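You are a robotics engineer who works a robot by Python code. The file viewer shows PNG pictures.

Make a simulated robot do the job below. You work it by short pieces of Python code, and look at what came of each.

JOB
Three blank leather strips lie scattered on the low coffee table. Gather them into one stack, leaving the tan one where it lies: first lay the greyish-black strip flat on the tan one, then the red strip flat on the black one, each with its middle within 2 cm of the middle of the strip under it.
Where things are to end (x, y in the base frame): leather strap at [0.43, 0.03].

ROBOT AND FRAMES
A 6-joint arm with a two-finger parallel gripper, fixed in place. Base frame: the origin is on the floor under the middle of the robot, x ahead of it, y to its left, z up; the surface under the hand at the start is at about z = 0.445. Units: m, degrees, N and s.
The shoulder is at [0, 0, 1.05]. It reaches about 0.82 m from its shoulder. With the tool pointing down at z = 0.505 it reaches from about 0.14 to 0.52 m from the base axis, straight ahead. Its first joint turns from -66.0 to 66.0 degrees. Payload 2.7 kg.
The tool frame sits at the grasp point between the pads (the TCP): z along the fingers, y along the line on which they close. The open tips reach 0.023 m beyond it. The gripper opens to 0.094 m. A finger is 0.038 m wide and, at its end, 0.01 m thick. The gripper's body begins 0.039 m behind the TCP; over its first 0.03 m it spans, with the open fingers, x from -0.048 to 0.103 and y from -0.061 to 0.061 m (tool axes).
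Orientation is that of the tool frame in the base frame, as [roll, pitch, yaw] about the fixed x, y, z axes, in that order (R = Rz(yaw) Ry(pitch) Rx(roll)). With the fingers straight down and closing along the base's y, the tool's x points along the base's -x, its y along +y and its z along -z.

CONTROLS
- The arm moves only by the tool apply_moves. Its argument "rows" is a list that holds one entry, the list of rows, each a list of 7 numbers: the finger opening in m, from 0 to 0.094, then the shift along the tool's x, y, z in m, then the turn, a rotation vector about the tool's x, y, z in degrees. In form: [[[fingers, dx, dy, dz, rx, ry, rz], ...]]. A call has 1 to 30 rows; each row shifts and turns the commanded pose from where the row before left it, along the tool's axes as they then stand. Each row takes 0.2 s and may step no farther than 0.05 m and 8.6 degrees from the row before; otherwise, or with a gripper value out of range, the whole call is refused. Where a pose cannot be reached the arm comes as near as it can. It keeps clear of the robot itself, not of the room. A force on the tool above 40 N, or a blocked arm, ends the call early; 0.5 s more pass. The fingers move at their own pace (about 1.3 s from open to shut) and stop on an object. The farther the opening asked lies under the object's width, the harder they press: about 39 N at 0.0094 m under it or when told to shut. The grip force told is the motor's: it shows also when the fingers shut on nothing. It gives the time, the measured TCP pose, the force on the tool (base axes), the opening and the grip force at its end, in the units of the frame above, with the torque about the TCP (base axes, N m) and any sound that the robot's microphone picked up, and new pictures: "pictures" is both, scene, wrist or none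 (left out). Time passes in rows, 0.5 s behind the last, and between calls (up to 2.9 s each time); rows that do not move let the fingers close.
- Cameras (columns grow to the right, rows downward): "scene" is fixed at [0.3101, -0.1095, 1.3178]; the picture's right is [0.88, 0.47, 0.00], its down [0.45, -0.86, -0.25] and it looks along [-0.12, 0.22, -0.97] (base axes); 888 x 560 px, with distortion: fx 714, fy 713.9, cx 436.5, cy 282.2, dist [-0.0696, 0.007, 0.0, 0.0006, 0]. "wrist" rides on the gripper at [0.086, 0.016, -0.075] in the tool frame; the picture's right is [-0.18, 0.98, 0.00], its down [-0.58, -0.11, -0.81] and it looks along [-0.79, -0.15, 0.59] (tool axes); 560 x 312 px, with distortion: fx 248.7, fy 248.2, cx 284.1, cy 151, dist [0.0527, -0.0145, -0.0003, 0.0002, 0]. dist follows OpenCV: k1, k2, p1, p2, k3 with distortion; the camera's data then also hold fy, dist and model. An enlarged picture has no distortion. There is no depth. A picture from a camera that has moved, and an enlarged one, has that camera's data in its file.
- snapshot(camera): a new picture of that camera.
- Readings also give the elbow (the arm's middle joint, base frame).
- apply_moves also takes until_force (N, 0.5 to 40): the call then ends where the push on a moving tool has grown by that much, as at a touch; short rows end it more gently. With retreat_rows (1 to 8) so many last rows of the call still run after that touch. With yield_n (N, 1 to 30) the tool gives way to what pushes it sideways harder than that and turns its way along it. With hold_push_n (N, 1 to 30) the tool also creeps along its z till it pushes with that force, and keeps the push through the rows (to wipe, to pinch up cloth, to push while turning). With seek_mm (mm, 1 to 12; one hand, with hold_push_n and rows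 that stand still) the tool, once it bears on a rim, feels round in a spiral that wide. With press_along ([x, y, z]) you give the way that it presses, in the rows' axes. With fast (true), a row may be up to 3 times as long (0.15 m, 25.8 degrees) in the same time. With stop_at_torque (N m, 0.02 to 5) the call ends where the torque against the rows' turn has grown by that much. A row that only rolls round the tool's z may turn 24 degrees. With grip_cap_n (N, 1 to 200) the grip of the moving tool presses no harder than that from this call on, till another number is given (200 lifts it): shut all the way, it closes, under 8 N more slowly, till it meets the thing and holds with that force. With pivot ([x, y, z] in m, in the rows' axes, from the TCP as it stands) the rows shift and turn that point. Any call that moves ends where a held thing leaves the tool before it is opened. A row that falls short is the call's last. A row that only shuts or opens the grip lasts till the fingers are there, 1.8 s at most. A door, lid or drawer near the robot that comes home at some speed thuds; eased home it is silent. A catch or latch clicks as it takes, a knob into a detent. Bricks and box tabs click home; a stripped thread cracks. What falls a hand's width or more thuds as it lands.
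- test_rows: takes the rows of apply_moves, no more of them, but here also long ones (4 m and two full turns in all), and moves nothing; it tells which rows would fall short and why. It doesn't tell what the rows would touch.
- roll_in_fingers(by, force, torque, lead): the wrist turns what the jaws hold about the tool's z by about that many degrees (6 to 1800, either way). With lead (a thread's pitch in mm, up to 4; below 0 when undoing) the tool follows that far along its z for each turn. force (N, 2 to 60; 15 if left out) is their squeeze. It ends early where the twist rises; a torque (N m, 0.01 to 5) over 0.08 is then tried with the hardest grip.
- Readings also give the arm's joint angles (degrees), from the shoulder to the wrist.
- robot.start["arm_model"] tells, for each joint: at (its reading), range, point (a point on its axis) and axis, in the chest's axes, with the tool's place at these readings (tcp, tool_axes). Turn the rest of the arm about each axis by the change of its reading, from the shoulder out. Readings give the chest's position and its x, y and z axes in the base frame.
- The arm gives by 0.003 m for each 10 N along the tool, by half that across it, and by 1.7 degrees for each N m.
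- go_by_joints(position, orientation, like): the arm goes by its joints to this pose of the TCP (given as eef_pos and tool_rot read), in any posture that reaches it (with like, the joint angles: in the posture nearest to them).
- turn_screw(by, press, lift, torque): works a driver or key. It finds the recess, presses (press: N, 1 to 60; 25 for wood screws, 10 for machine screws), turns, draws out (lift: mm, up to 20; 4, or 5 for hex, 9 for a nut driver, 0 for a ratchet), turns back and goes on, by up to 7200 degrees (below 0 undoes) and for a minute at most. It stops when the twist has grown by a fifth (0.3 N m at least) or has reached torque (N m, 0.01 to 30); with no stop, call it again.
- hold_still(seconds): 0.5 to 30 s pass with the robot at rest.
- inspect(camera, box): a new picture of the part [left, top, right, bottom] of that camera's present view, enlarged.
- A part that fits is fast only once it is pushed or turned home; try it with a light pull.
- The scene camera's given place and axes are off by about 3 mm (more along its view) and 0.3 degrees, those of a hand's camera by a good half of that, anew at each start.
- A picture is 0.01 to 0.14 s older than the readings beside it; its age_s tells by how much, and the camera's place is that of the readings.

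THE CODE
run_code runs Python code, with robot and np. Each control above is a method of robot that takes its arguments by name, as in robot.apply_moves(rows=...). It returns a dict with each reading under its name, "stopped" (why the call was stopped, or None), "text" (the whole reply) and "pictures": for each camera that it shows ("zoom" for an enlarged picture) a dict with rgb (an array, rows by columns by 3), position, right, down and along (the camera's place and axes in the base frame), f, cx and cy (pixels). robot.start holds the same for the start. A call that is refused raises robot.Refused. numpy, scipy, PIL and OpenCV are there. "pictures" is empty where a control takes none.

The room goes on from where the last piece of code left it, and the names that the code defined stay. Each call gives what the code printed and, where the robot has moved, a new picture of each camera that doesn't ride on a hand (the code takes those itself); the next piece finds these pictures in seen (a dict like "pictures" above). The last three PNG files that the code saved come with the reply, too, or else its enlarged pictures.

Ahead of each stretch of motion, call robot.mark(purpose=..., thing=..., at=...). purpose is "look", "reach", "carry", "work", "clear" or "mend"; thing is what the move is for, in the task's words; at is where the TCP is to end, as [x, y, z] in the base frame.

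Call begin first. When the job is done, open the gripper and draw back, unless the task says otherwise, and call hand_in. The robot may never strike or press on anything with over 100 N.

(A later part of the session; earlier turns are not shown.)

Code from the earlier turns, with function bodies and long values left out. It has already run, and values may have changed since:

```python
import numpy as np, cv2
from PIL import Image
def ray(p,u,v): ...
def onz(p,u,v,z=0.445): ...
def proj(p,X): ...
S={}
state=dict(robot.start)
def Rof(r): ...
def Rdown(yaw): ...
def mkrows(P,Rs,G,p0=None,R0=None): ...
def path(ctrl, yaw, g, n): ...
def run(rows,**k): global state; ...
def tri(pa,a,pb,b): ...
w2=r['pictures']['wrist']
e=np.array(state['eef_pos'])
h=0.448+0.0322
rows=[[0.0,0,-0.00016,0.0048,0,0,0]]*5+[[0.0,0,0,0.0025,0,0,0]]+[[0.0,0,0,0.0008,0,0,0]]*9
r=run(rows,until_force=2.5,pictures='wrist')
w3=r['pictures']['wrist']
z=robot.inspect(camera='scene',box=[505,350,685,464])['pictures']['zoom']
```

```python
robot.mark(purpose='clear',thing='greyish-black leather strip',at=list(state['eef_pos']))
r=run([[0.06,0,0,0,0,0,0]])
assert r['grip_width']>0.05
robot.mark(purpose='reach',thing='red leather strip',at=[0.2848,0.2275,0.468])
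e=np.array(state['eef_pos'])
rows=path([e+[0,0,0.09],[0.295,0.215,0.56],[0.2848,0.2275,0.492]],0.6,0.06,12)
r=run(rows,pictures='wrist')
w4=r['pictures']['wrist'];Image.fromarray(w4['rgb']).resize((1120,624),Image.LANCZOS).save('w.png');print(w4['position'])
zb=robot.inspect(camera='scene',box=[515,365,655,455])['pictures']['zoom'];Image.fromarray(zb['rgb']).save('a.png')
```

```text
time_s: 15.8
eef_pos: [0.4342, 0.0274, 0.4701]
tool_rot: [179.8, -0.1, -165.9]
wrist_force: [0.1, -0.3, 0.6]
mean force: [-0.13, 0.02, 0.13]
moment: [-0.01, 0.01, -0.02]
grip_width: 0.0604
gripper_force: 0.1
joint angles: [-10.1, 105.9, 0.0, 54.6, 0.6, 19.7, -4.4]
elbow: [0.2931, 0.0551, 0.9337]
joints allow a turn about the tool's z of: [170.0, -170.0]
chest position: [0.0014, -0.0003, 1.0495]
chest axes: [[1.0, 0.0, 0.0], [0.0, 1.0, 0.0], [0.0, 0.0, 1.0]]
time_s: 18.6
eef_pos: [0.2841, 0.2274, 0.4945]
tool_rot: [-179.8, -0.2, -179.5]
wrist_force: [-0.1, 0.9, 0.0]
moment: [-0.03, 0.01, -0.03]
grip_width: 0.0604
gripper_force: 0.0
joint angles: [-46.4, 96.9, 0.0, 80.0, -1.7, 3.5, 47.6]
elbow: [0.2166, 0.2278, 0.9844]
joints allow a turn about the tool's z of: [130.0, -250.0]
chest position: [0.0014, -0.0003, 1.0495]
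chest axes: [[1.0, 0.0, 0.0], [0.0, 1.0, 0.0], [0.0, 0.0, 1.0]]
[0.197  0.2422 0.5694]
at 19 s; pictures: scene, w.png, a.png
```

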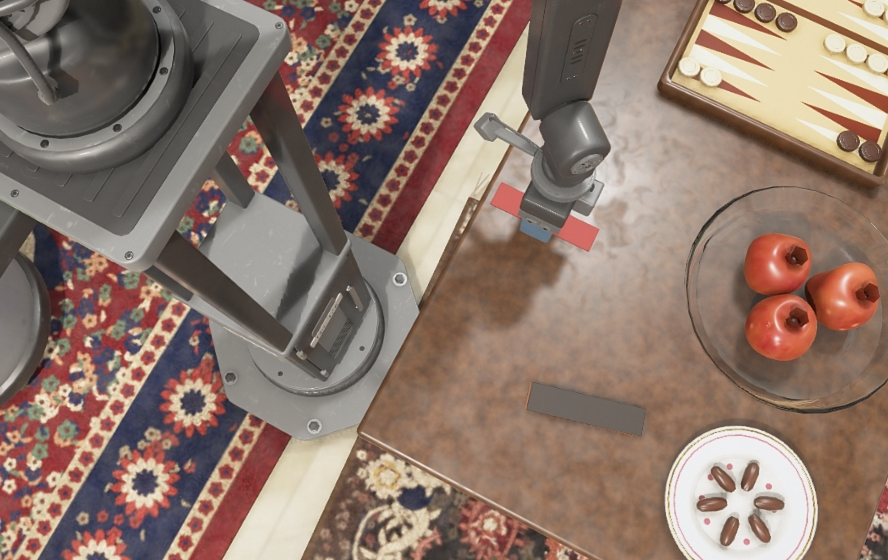

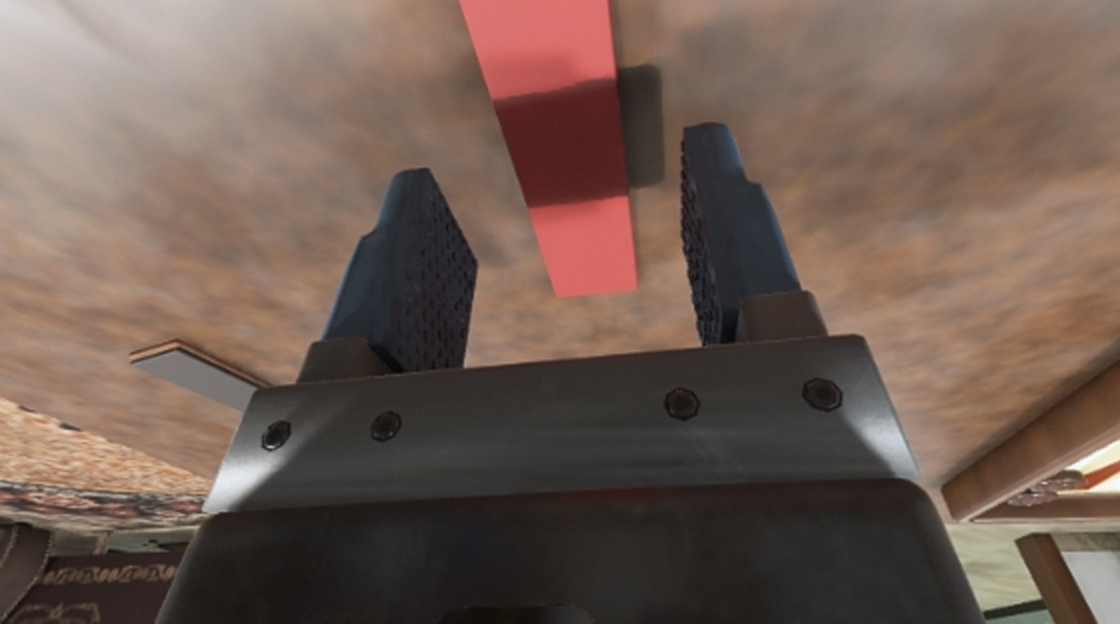

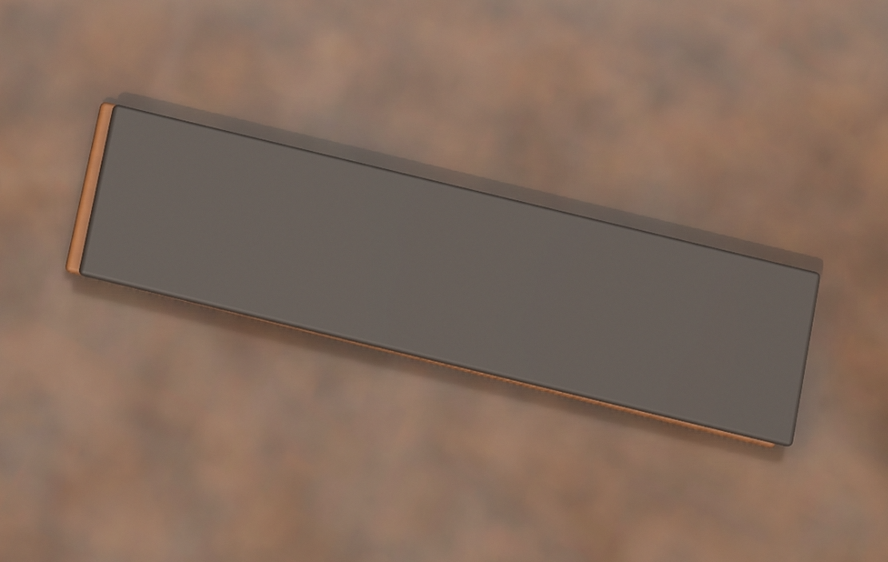

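```python
for uv in [(459,2),(609,2),(637,289),(557,298)]: print(onz(w4,*(np.array(uv)-.5)/2,0.448).round(4))
PB=np.array([onz(zb,*c,0.451) for c in [(115,103),(821,273),(791,446),(79,273)]]);print(PB.mean(0),S['tan']['c'])
rows=[[0.06,-0.0005,0,0.0048,0,0,0]]*4+[[0.06,0,0,0.004,0,0,0]]+[[0.06,0,0,0.001,0,0,0]]*11
r=run(rows,until_force=3,pictures='wrist')
print(r['pictures']['wrist']['position'])
assert r['stopped'] and r['eef_pos'][2]<0.471
r=run([[0.0,0,0,0,0,0,0]],grip_cap_n=14,pictures='wrist')
w5=r['pictures']['wrist'];Image.fromarray(w5['rgb']).resize((1120,624),Image.LANCZOS).save('w.png');print(w5['position'])
zr=robot.inspect(camera='scene',box=[475,172,615,262])['pictures']['zoom'];Image.fromarray(zr['rgb']).save('a.png')
```

```text
[0.2431 0.2083 0.448 ]
[0.2488 0.2413 0.448 ]
[0.3546 0.2407 0.448 ]
[0.3551 0.2083 0.448 ]
[0.43909256 0.03280948 0.451     ] [0.43685003 0.03210241 0.448     ]
time_s: 21.0
eef_pos: [0.2876, 0.2289, 0.4691]
tool_rot: [-179.9, -0.1, -179.4]
wrist_force: [-0.9, 0.6, -0.4]
moment: [-0.02, -0.02, 0.01]
grip_width: 0.0604
gripper_force: 0.1
joint angles: [-46.2, 101.9, 0.0, 72.9, -1.0, 5.4, 46.7]
elbow: [0.2125, 0.221, 0.9554]
joints allow a turn about the tool's z of: [130.0, -230.0]
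chest position: [0.0014, -0.0003, 1.0495]
chest axes: [[1.0, 0.0, 0.0], [0.0, 1.0, 0.0], [0.0, 0.0, 1.0]]
stopped in row 10: the force on the tool changed by as much as was asked; the commanded pose now lies on the row's line, as far along as the tool got
[0.1996 0.2442 0.5431]
time_s: 23.6
eef_pos: [0.2872, 0.2283, 0.468]
tool_rot: [-179.9, -0.1, -179.5]
wrist_force: [-0.4, 1.0, -0.1]
mean force: [0.04, -0.12, 0.07]
moment: [0.04, 0.0, 0.0]
grip_width: 0.0334
gripper_force: 11.1
joint angles: [-46.2, 101.9, 0.0, 73.1, -1.0, 5.2, 46.8]
elbow: [0.2125, 0.221, 0.9554]
joints allow a turn about the tool's z of: [130.0, -230.0]
chest position: [0.0014, -0.0003, 1.0495]
chest axes: [[1.0, 0.0, 0.0], [0.0, 1.0, 0.0], [0.0, 0.0, 1.0]]
[0.1989 0.2442 0.5431]
at 24 s; pictures: scene, w.png, a.png
```

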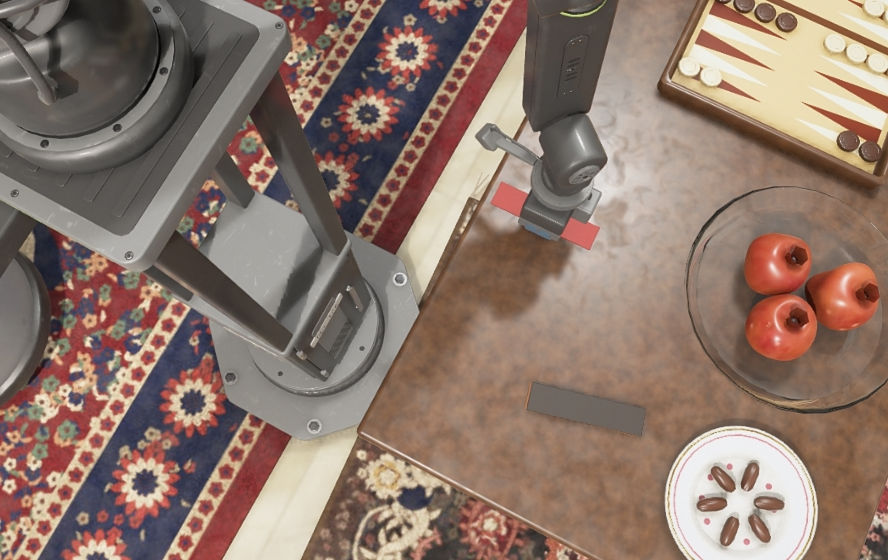

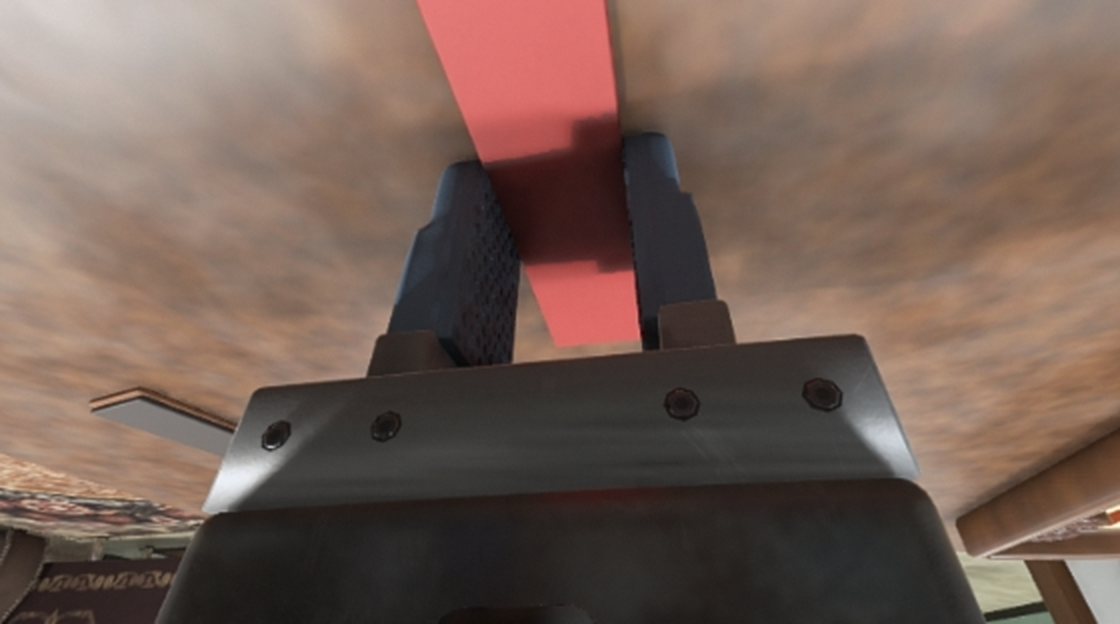

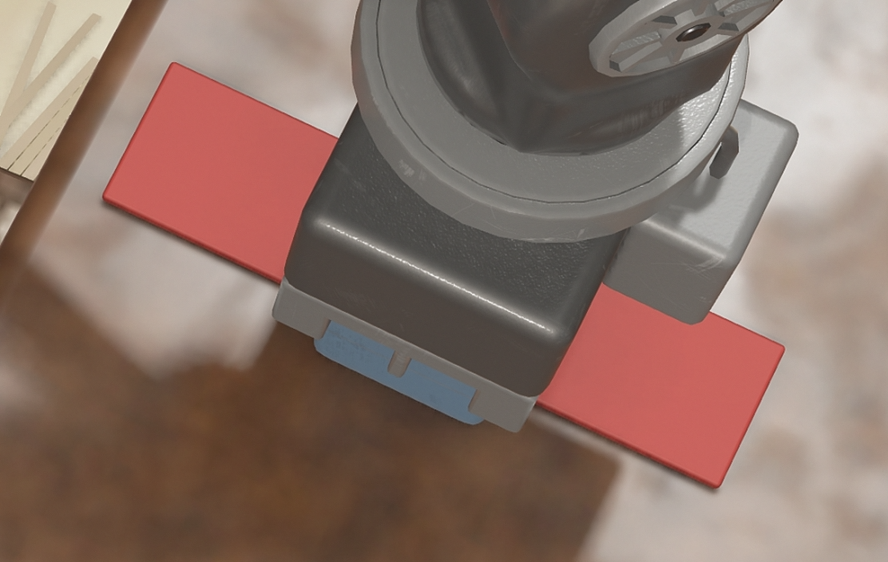

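```python
robot.mark(purpose='carry',thing='red leather strip',at=[0.4355,0.028,0.474])
e=np.array(state['eef_pos'])
rows=path([e+[0,0,0.10],[0.425,0.04,0.57],[0.4355,0.028,0.500]],13.8,0.0,15)
r=run(rows,pictures='wrist')
w6=r['pictures']['wrist'];Image.fromarray(w6['rgb']).resize((1120,624),Image.LANCZOS).save('w.png');print(w6['position'])
z=robot.inspect(camera='scene',box=[505,350,685,464])['pictures']['zoom']
im=z['rgb'].copy(); h=0.448+w6['position'][2]-w5['position'][2]
for q in PB:
    u=proj(z,[q[0],q[1],h]); print(u); cv2.circle(im,tuple(int(round(x)) for x in u),3,(0,255,0),1)
Image.fromarray(im).save('a.png')
```

```text
time_s: 25.8
eef_pos: [0.3646, 0.1235, 0.5481]
tool_rot: [180.0, 0.1, -172.2]
wrist_force: [0.3, -0.6, 0.2]
moment: [0.0, -0.03, 0.01]
grip_width: 0.0233
gripper_force: 0.1
joint angles: [-26.1, 87.6, 0.0, 86.5, 0.1, 5.8, 18.2]
elbow: [0.2884, 0.1441, 1.0363]
joints allow a turn about the tool's z of: [160.0, -200.0]
chest position: [0.0014, -0.0003, 1.0495]
chest axes: [[1.0, 0.0, 0.0], [0.0, 1.0, 0.0], [0.0, 0.0, 1.0]]
stopped in row 9: the held thing left the tool; the commanded pose is now the measured one
[0.2755 0.1285 0.6219]
[177.12098562 116.08888684]
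[786.82572356 262.37861759]
[761.93428472 411.51999281]
[146.50968545 262.37787774]
at 27 s; pictures: scene, w.png, a.png
```

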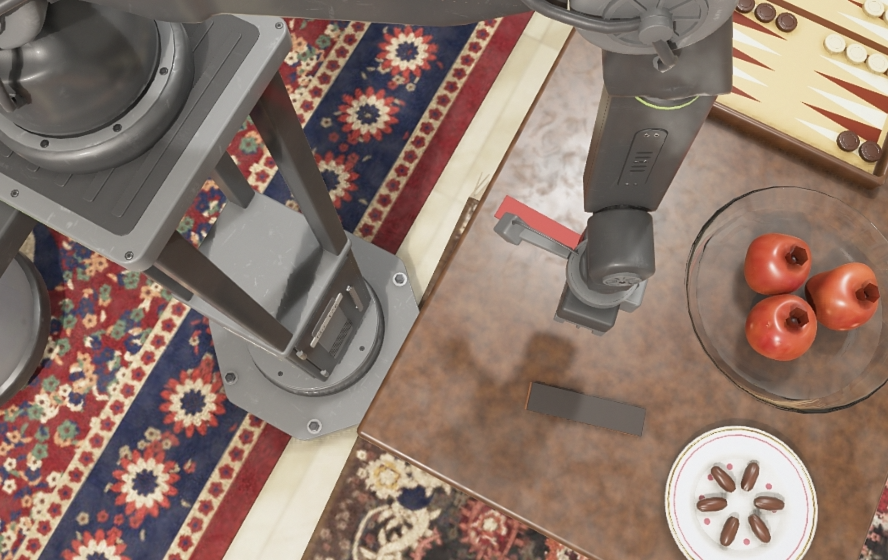

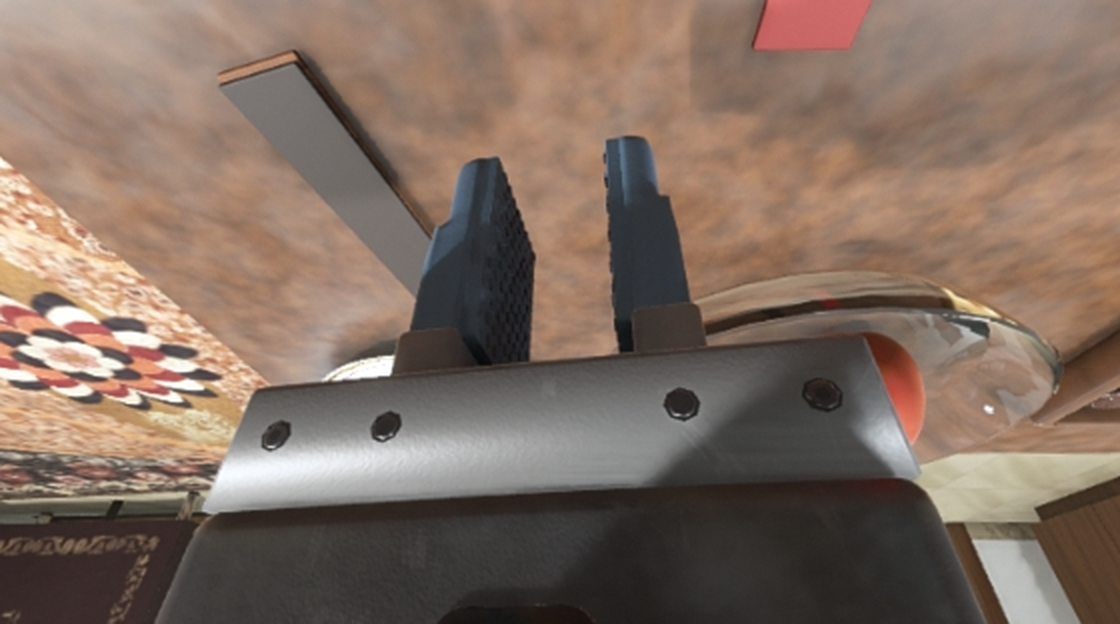

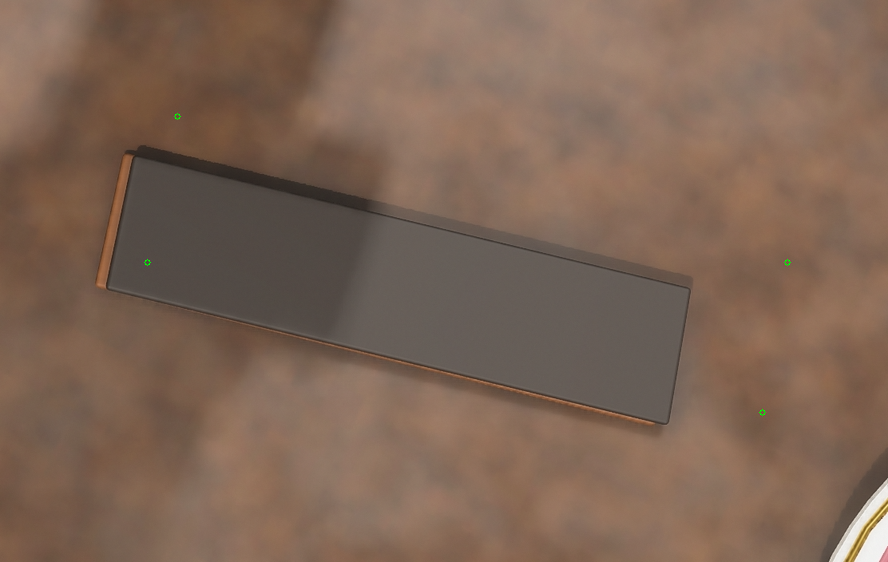

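```python
zr=robot.inspect(camera='scene',box=[480,185,620,275])['pictures']['zoom'];Image.fromarray(zr['rgb']).save('a.png')
for uv in [(753,49),(849,49),(767,2),(871,2)]: print(onz(w6,*(np.array(uv)-.5)/2,0.4475).round(4))
a=np.hstack([cv2.resize(x['rgb'][50:190,200:360],None,fx=4,fy=4,interpolation=cv2.INTER_CUBIC) for x in (w2,w5)]);Image.fromarray(a).save('b.png')
```

```text
[0.3686 0.1881 0.4475]
[0.3708 0.221  0.4475]
[0.3538 0.1887 0.4475]
[0.3561 0.2217 0.4475]
at 27 s; pictures: a.png, b.png
```

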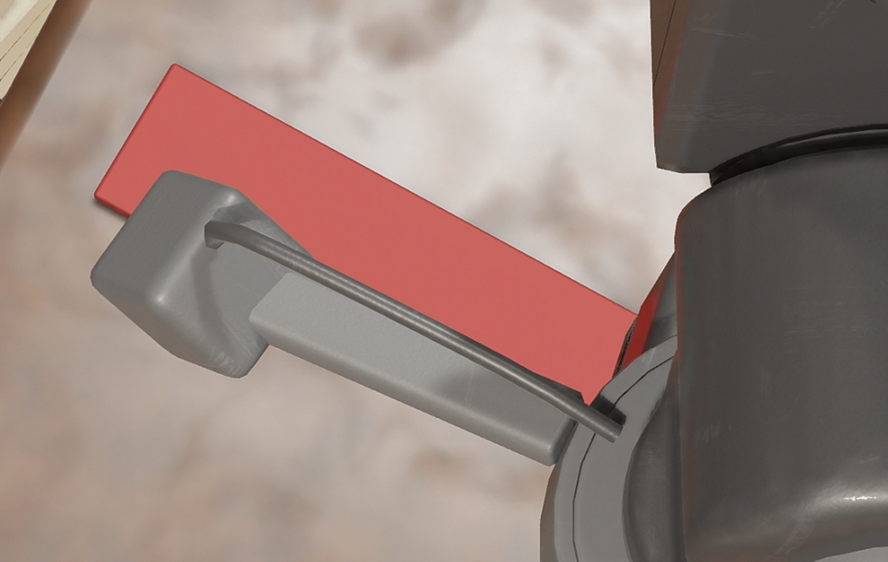

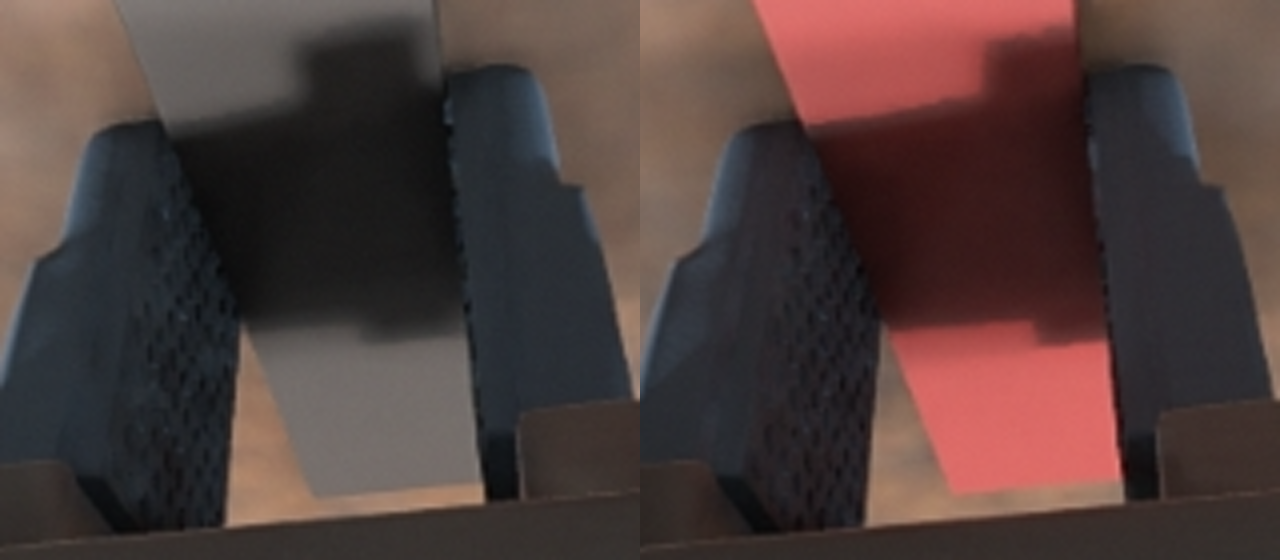

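```python
a0=onz(zr,174,63,0.448);a3=onz(zr,93,195,0.448);a1=onz(zr,636,314,0.448)
d=(a1-a0)/np.linalg.norm(a1-a0); c=(a0+a3)/2+d*0.0703; yw=np.degrees(np.arctan2(d[1],d[0]));print(c,yw)
tg=[c[0]-0.003,c[1]-0.0055,0.49]
robot.mark(purpose='mend',thing='red leather strip',at=[float(tg[0]),float(tg[1]),0.468])
rows=path([[tg[0]+0.005,tg[1]-0.008,0.545],tg],yw,0.055,8)
r=run(rows,pictures='wrist')
w7=r['pictures']['wrist'];Image.fromarray(w7['rgb']).resize((1120,624),Image.LANCZOS).save('w.png');print(w7['position'])
```

```text
[0.3008078  0.21511048 0.448     ] -2.5914712468950967
time_s: 29.0
eef_pos: [0.2979, 0.2127, 0.4902]
tool_rot: [-179.9, -0.1, 177.3]
wrist_force: [0.0, 0.4, -0.2]
moment: [-0.01, -0.02, 0.02]
grip_width: 0.0546
gripper_force: 0.0
joint angles: [-43.2, 97.7, 0.0, 78.9, -1.0, 3.5, 46.8]
elbow: [0.2284, 0.2158, 0.9787]
joints allow a turn about the tool's z of: [130.0, -250.0]
chest position: [0.0014, -0.0003, 1.0495]
chest axes: [[1.0, 0.0, 0.0], [0.0, 1.0, 0.0], [0.0, 0.0, 1.0]]
[0.2114 0.2319 0.5636]
at 29 s; pictures: scene, w.png
```

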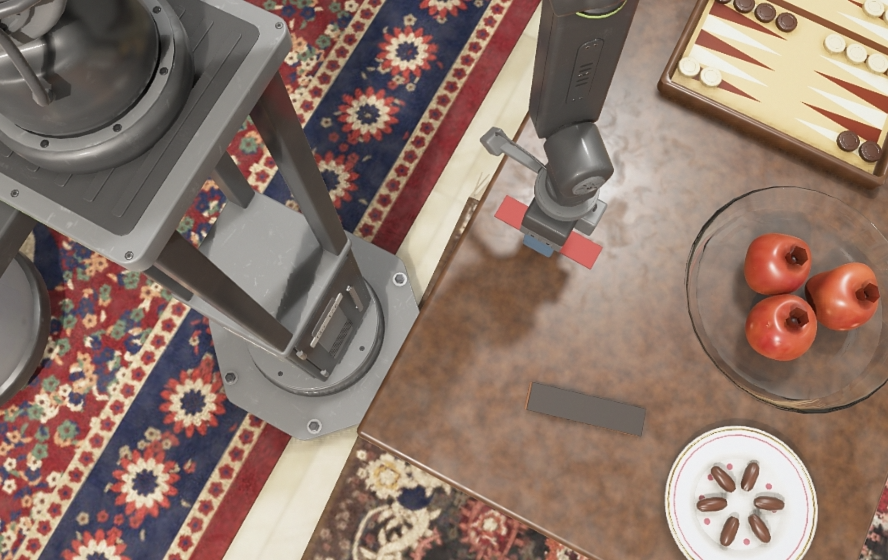

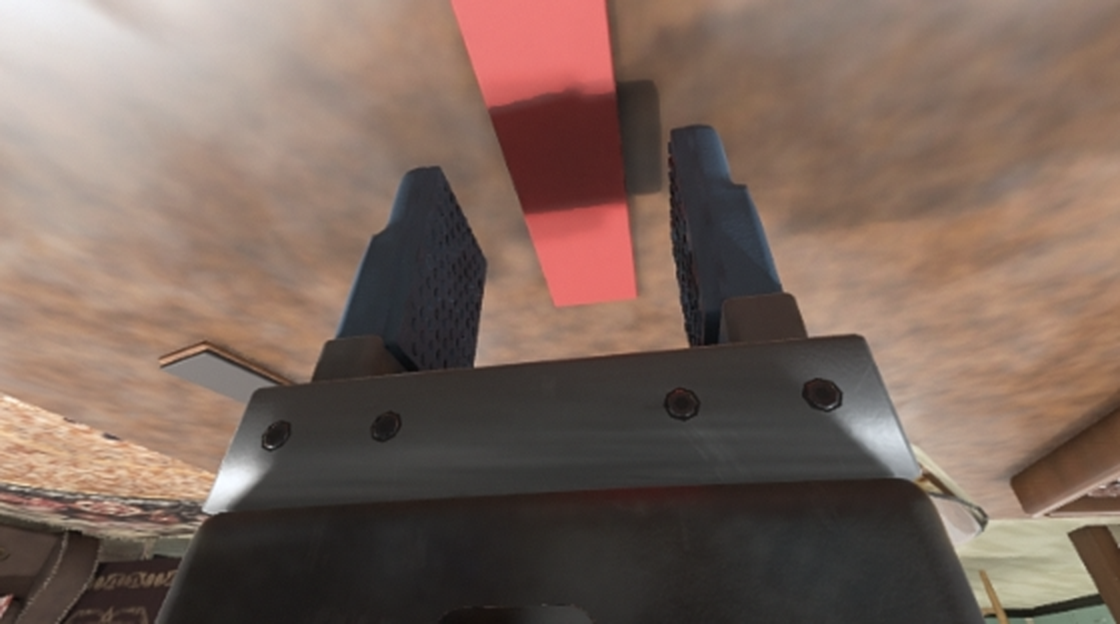

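```python
r=run([[0.055,0,-0.0003,d,0,0,0] for d in (0.005,0.007,0.005,0.002)])
r=run([[0.055,0,0,0,0,0,0]]*4,hold_push_n=3,pictures='wrist');print(r['pictures']['wrist']['position'])
z=robot.inspect(camera='wrist',box=[190,45,380,150])['pictures']['zoom'];Image.fromarray(z['rgb']).resize((1120,624),Image.LANCZOS).save('a.png')
```

```text
time_s: 30.1
eef_pos: [0.2984, 0.209, 0.4701]
tool_rot: [-179.9, -0.1, 177.3]
wrist_force: [-0.5, 0.2, 0.3]
moment: [0.01, 0.02, -0.03]
grip_width: 0.0546
gripper_force: 0.0
joint angles: [-42.8, 101.4, 0.0, 74.3, -1.1, 4.4, 46.5]
elbow: [0.2259, 0.21, 0.9601]
joints allow a turn about the tool's z of: [130.0, -250.0]
chest position: [0.0014, -0.0003, 1.0495]
chest axes: [[1.0, 0.0, 0.0], [0.0, 1.0, 0.0], [0.0, 0.0, 1.0]]
time_s: 31.1
eef_pos: [0.2974, 0.2093, 0.4684]
tool_rot: [-179.9, -0.1, 177.3]
wrist_force: [-0.8, -0.6, 3.9]
mean force: [-0.1, 0.3, 0.86]
moment: [0.14, -0.02, 0.01]
grip_width: 0.0545
gripper_force: 0.0
joint angles: [-42.8, 101.8, 0.0, 73.7, -0.7, 4.5, 46.0]
elbow: [0.2261, 0.209, 0.9559]
joints allow a turn about the tool's z of: [130.0, -250.0]
chest position: [0.0014, -0.0003, 1.0495]
chest axes: [[1.0, 0.0, 0.0], [0.0, 1.0, 0.0], [0.0, 0.0, 1.0]]
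[0.2129 0.2291 0.5432]
at 31 s; pictures: scene, a.png
```

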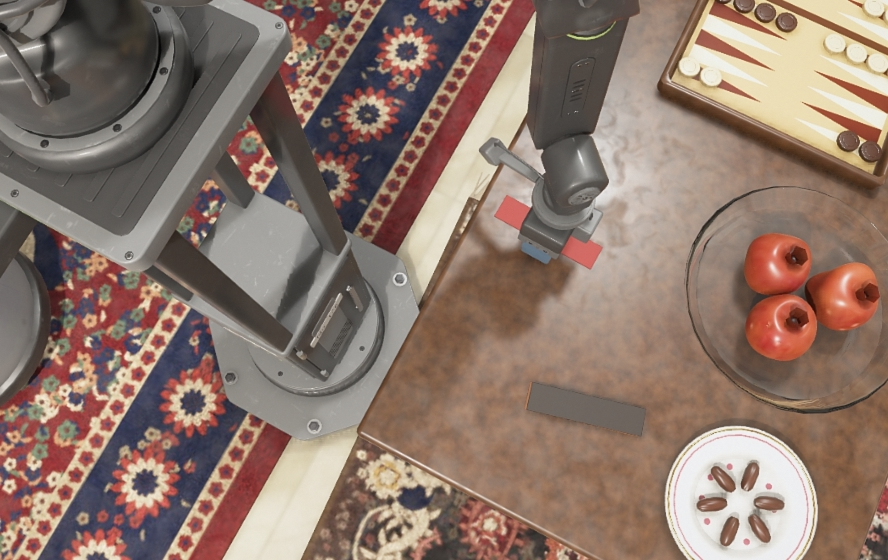

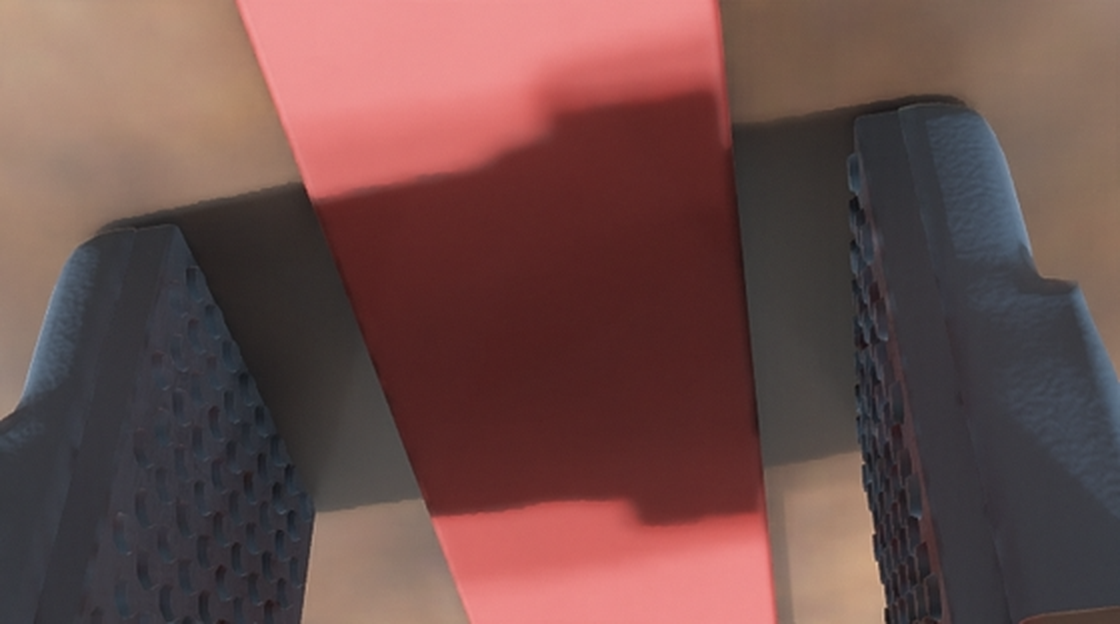

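```python
r=run([[0.0,0,0,0,0,0,0]],grip_cap_n=14,pictures='wrist')
w8=r['pictures']['wrist'];print(w8['position'])
z8=robot.inspect(camera='wrist',box=[160,45,400,180])['pictures']['zoom'];Image.fromarray(z8['rgb']).resize((1120,624),Image.LANCZOS).save('a.png')
zr=robot.inspect(camera='scene',box=[480,185,620,275])['pictures']['zoom'];Image.fromarray(zr['rgb']).save('b.png')
```

```text
time_s: 33.3
eef_pos: [0.2969, 0.2094, 0.4684]
tool_rot: [-180.0, -0.1, 177.3]
wrist_force: [-0.5, -0.3, 4.2]
mean force: [-0.13, -0.09, 3.27]
moment: [-0.02, 0.01, 0.01]
grip_width: 0.0334
gripper_force: 11.4
joint angles: [-42.9, 101.8, 0.0, 73.7, 0.0, 4.5, 45.4]
elbow: [0.2232, 0.2102, 0.9563]
joints allow a turn about the tool's z of: [130.0, -250.0]
chest position: [0.0014, -0.0003, 1.0495]
chest axes: [[1.0, 0.0, 0.0], [0.0, 1.0, 0.0], [0.0, 0.0, 1.0]]
[0.2103 0.2284 0.5424]
at 33 s; pictures: scene, a.png, b.png
```

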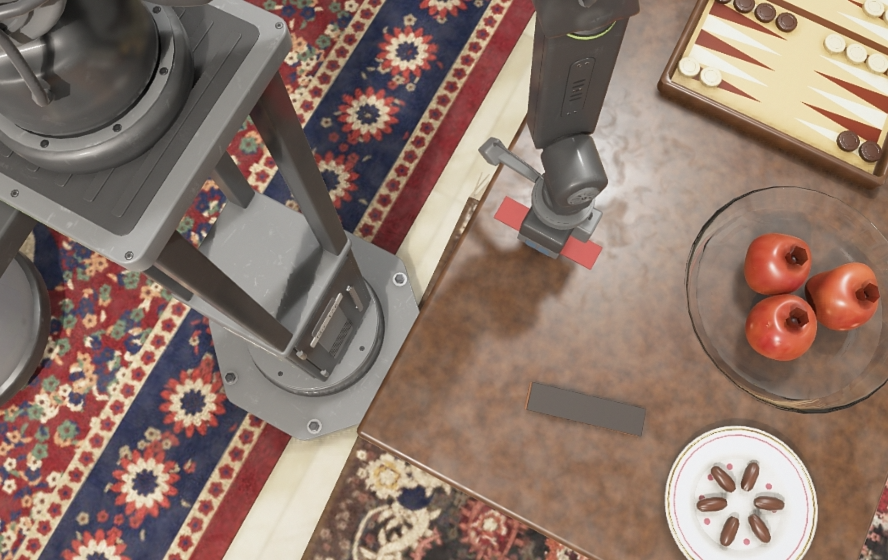

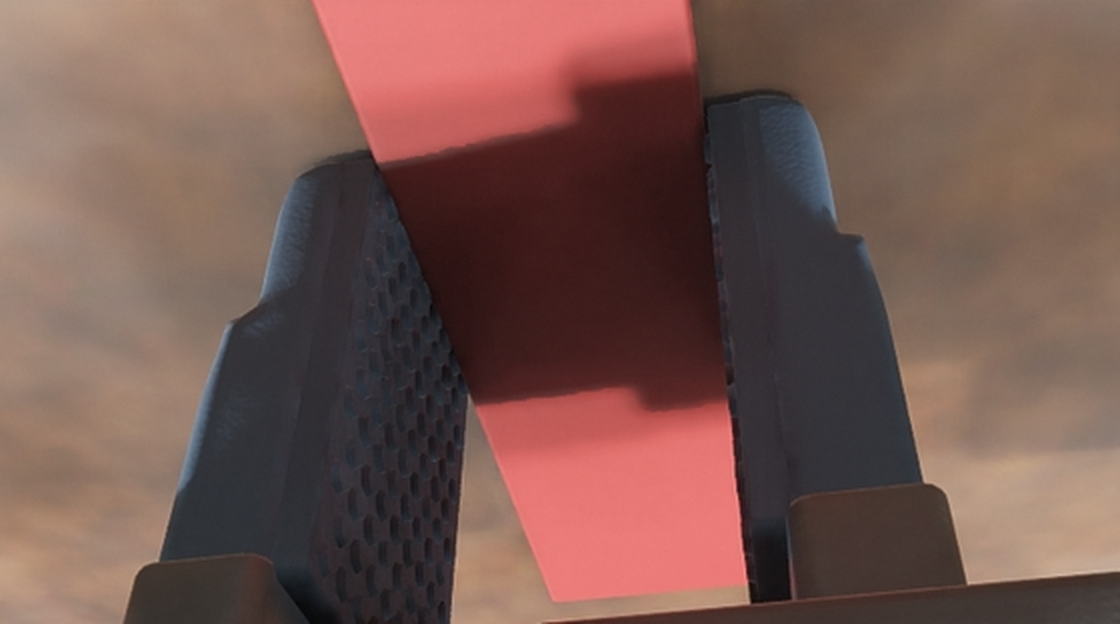

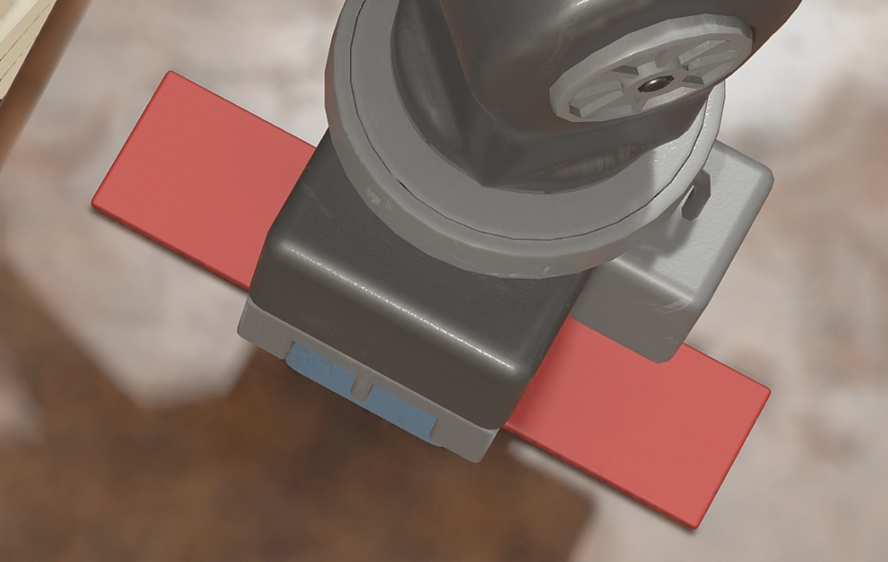

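```python
PR=np.array([onz(zr,*c,0.448) for c in [(169,70),(772,391),(697,528),(90,204)]]);cr=PR.mean(0);a=PR[1]-PR[0]+PR[2]-PR[3];print(cr,np.degrees(np.arctan2(a[1],a[0])))
e=np.array(state['eef_pos']); T=e+np.array([0.4375,0.0325,0.448])-cr; print(T)
robot.mark(purpose='carry',thing='red leather strip',at=[float(T[0]),float(T[1]),0.474])
rows=path([e+[0,0,0.03],e+[0.01,-0.015,0.06],[T[0]-0.01,T[1]+0.013,0.53],[T[0],T[1],0.495]],13.9,0.0,17)
r=run(rows,pictures='wrist')
w6=r['pictures']['wrist'];Image.fromarray(w6['rgb']).resize((1120,624),Image.LANCZOS).save('w.png');print(w6['position'])
z=robot.inspect(camera='scene',box=[505,350,685,464])['pictures']['zoom']
im=z['rgb'].copy(); h=0.448+w6['position'][2]-w8['position'][2]
for q in PB:
    u=proj(z,[q[0],q[1],h]); print(u); cv2.circle(im,tuple(int(round(x)) for x in u),3,(0,255,0),1)
Image.fromarray(im).save('a.png')
```

```text
[0.3009209  0.21390758 0.448     ] -1.9646282360687473
[0.4334791  0.02799242 0.4684    ]
time_s: 37.0
eef_pos: [0.435, 0.0289, 0.4926]
tool_rot: [179.9, 0.1, -166.3]
wrist_force: [0.3, 0.8, -0.3]
moment: [0.0, -0.03, -0.02]
grip_width: 0.0334
gripper_force: 11.6
joint angles: [-10.2, 100.9, 0.0, 61.3, 0.3, 17.7, -3.9]
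elbow: [0.3013, 0.0546, 0.9597]
joints allow a turn about the tool's z of: [170.0, -170.0]
chest position: [0.0014, -0.0003, 1.0495]
chest axes: [[1.0, 0.0, 0.0], [0.0, 1.0, 0.0], [0.0, 0.0, 1.0]]
[0.3458 0.024  0.5688]
[146.51152564 142.93217863]
[718.77507249 280.57780067]
[694.73432515 420.72608143]
[117.46110091 280.57700006]
at 37 s; pictures: scene, w.png, a.png
```

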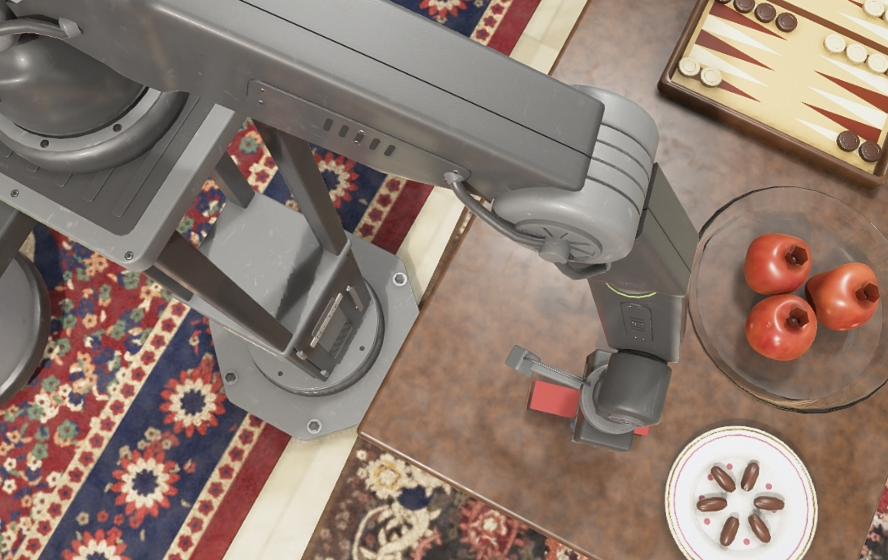

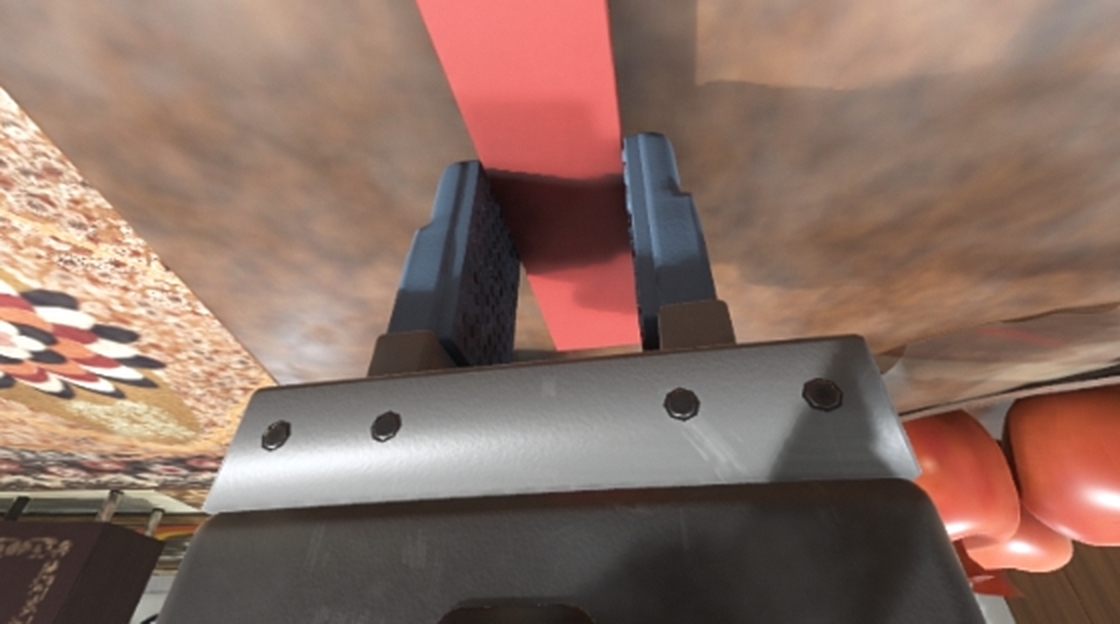

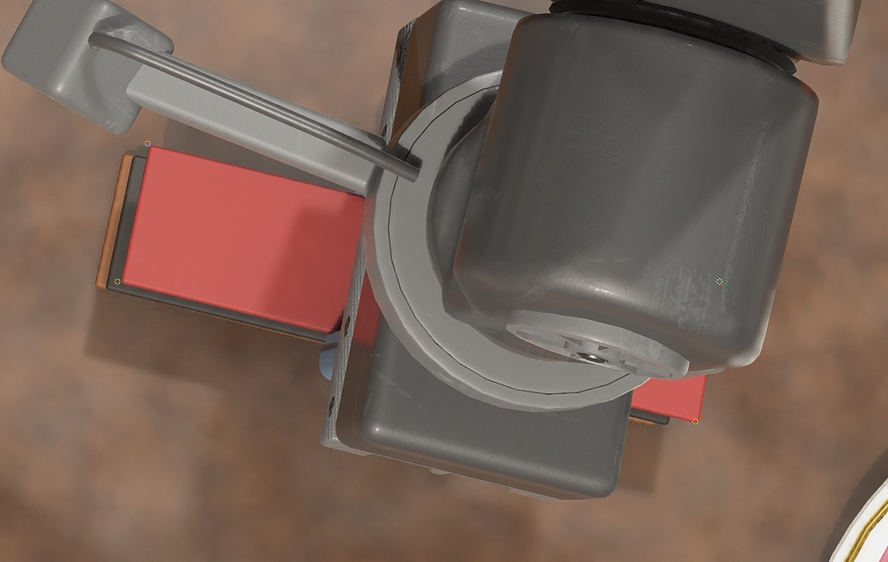

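```python
rows=[[0.0,0.0006,0,0.0044,0,0,0]]*4+[[0.0,0,0,0.0008,0,0,0]]*10
r=run(rows,until_force=2.5,pictures='wrist')
print(r['pictures']['wrist']['position'])
z=robot.inspect(camera='scene',box=[505,350,685,464])['pictures']['zoom'];Image.fromarray(z['rgb']).save('a.png')
```

```text
time_s: 39.5
eef_pos: [0.4326, 0.028, 0.4739]
tool_rot: [180.0, 0.1, -166.3]
wrist_force: [-0.1, 0.4, 0.4]
moment: [-0.02, 0.03, -0.01]
grip_width: 0.0334
gripper_force: 11.3
joint angles: [-10.2, 104.9, 0.0, 56.5, 0.2, 18.6, -3.7]
elbow: [0.2947, 0.0527, 0.9413]
joints allow a turn about the tool's z of: [170.0, -170.0]
chest position: [0.0014, -0.0003, 1.0495]
chest axes: [[1.0, 0.0, 0.0], [0.0, 1.0, 0.0], [0.0, 0.0, 1.0]]
stopped in row 10: the force on the tool changed by as much as was asked; the commanded pose now lies on the row's line, as far along as the tool got
[0.3441 0.0226 0.5476]
at 40 s; pictures: scene, a.png
```

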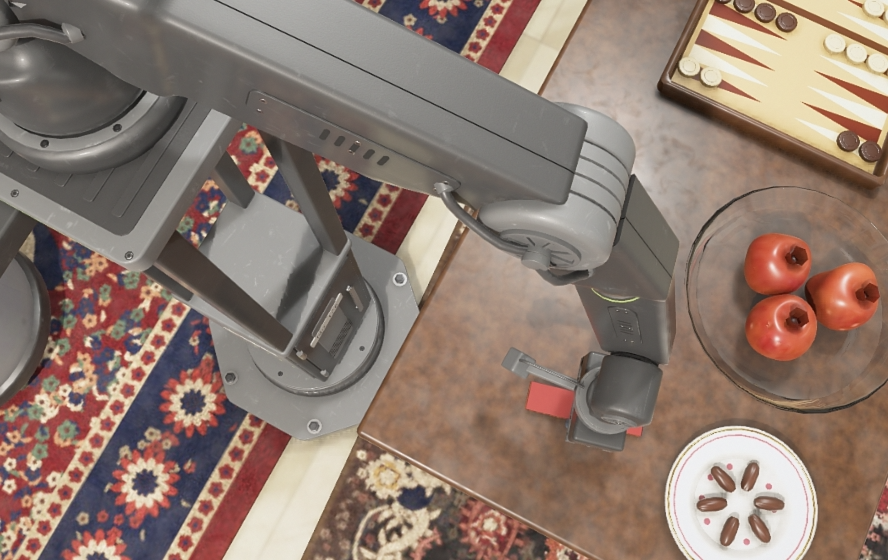

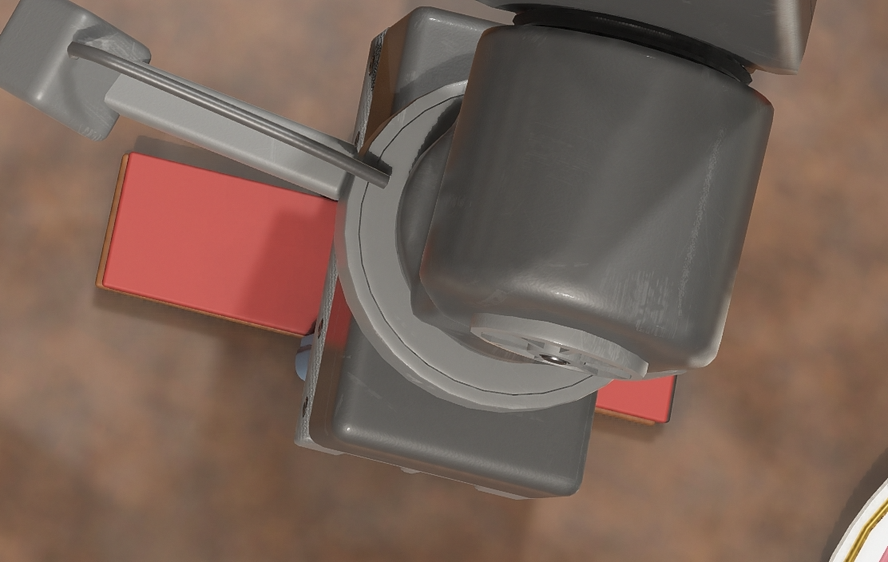

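```python
robot.mark(purpose='clear',thing='red leather strip',at=[0.37,0.11,0.60])
r=run([[0.06,0,0,0,0,0,0]])
assert r['grip_width']>0.05
e=np.array(state['eef_pos'])
r=run(path([e+[0,0,0.09],[0.37,0.11,0.60]],13.8,0.094,9),pictures='wrist')
w9=r['pictures']['wrist']
zf=robot.inspect(camera='scene',box=[515,365,655,455])['pictures']['zoom'];Image.fromarray(zf['rgb']).save('a.png')
U=np.array([proj(w9,q) for q in PB]);lo=np.maximum(U.min(0)-15,0);hi=np.minimum(U.max(0)+15,[560,312])
z=robot.inspect(camera='wrist',box=[int(lo[0]),int(lo[1]),int(hi[0]),int(hi[1])])['pictures']['zoom'];Image.fromarray(z['rgb']).resize((1120,624),Image.LANCZOS).save('b.png')
im=zf['rgb'].astype(int);m=((im[...,0]-im[...,1]>70)&(abs(im[...,1]-im[...,2])<18)).astype(np.uint8)
cn=max(cv2.findContours(m,cv2.RETR_EXTERNAL,cv2.CHAIN_APPROX_SIMPLE)[0],key=cv2.contourArea)[:,0]
print(cv2.minAreaRect(np.array([onz(zf,*q,0.454)[:2]*1000 for q in cn],np.float32)),PB.mean(0),S['tan']['c'])
```

```text
time_s: 40.5
eef_pos: [0.4326, 0.028, 0.4739]
tool_rot: [179.9, 0.1, -166.3]
wrist_force: [-0.1, 0.5, 0.4]
mean force: [-0.11, 0.0, -0.22]
moment: [0.0, 0.01, -0.01]
grip_width: 0.0602
gripper_force: 0.0
joint angles: [-10.2, 104.9, 0.0, 56.5, 0.2, 18.6, -3.7]
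elbow: [0.2947, 0.0527, 0.9413]
joints allow a turn about the tool's z of: [170.0, -170.0]
chest position: [0.0014, -0.0003, 1.0495]
chest axes: [[1.0, 0.0, 0.0], [0.0, 1.0, 0.0], [0.0, 0.0, 1.0]]
time_s: 42.8
eef_pos: [0.3664, 0.1088, 0.6028]
tool_rot: [-180.0, 0.2, -165.8]
wrist_force: [-0.6, -0.2, 0.8]
moment: [0.02, -0.04, 0.02]
grip_width: 0.0941
gripper_force: 0.0
joint angles: [-23.9, 78.0, 0.0, 96.3, -0.5, 5.5, 10.2]
elbow: [0.2914, 0.132, 1.0881]
joints allow a turn about the tool's z of: [160.0, -190.0]
chest position: [0.0014, -0.0003, 1.0495]
chest axes: [[1.0, 0.0, 0.0], [0.0, 1.0, 0.0], [0.0, 0.0, 1.0]]
((437.2572021484375, 34.648704528808594), (140.9386749267578, 34.295143127441406), 13.95621109008789) [0.43909256 0.03280948 0.451     ] [0.43685003 0.03210241 0.448     ]
at 43 s; pictures: scene, a.png, b.png
```

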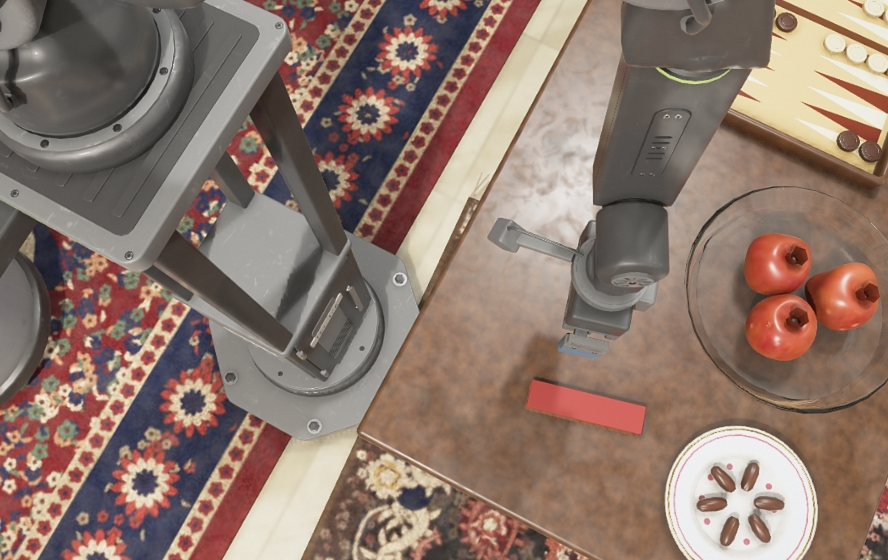

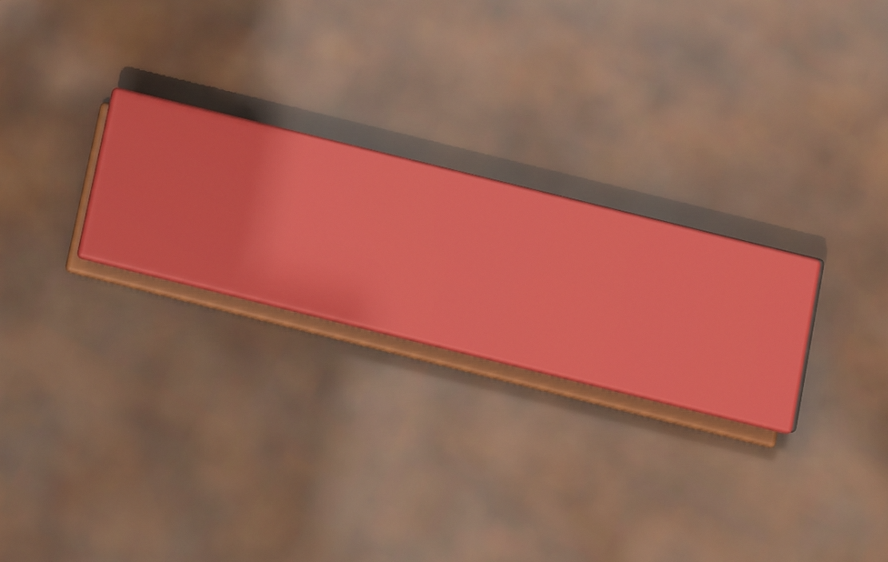

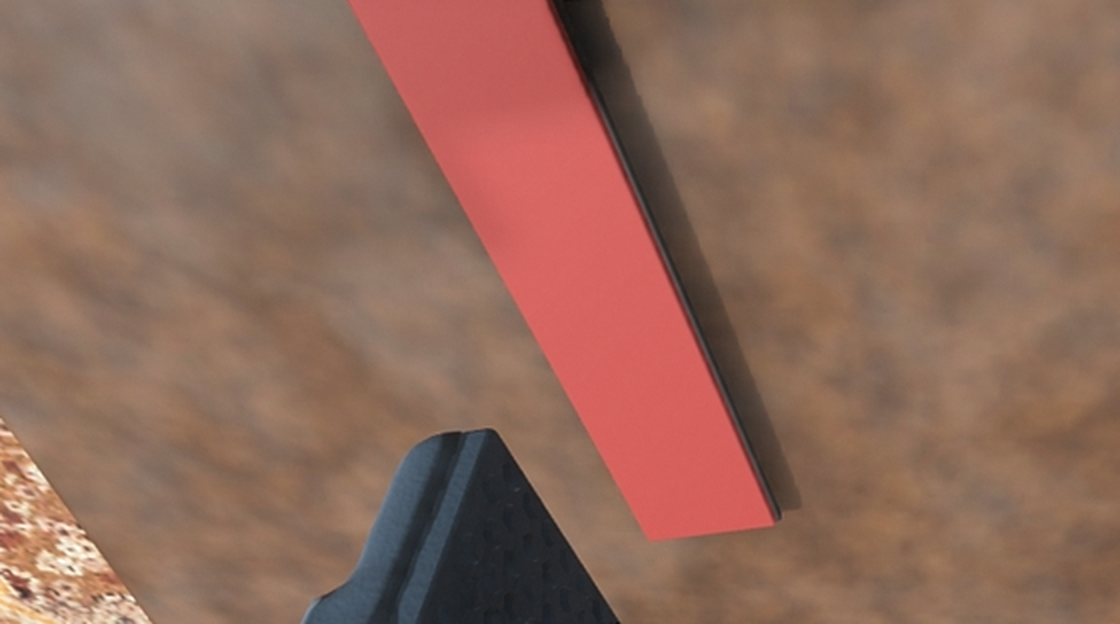

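Request:
hand_in()

```text
Handed in.
```

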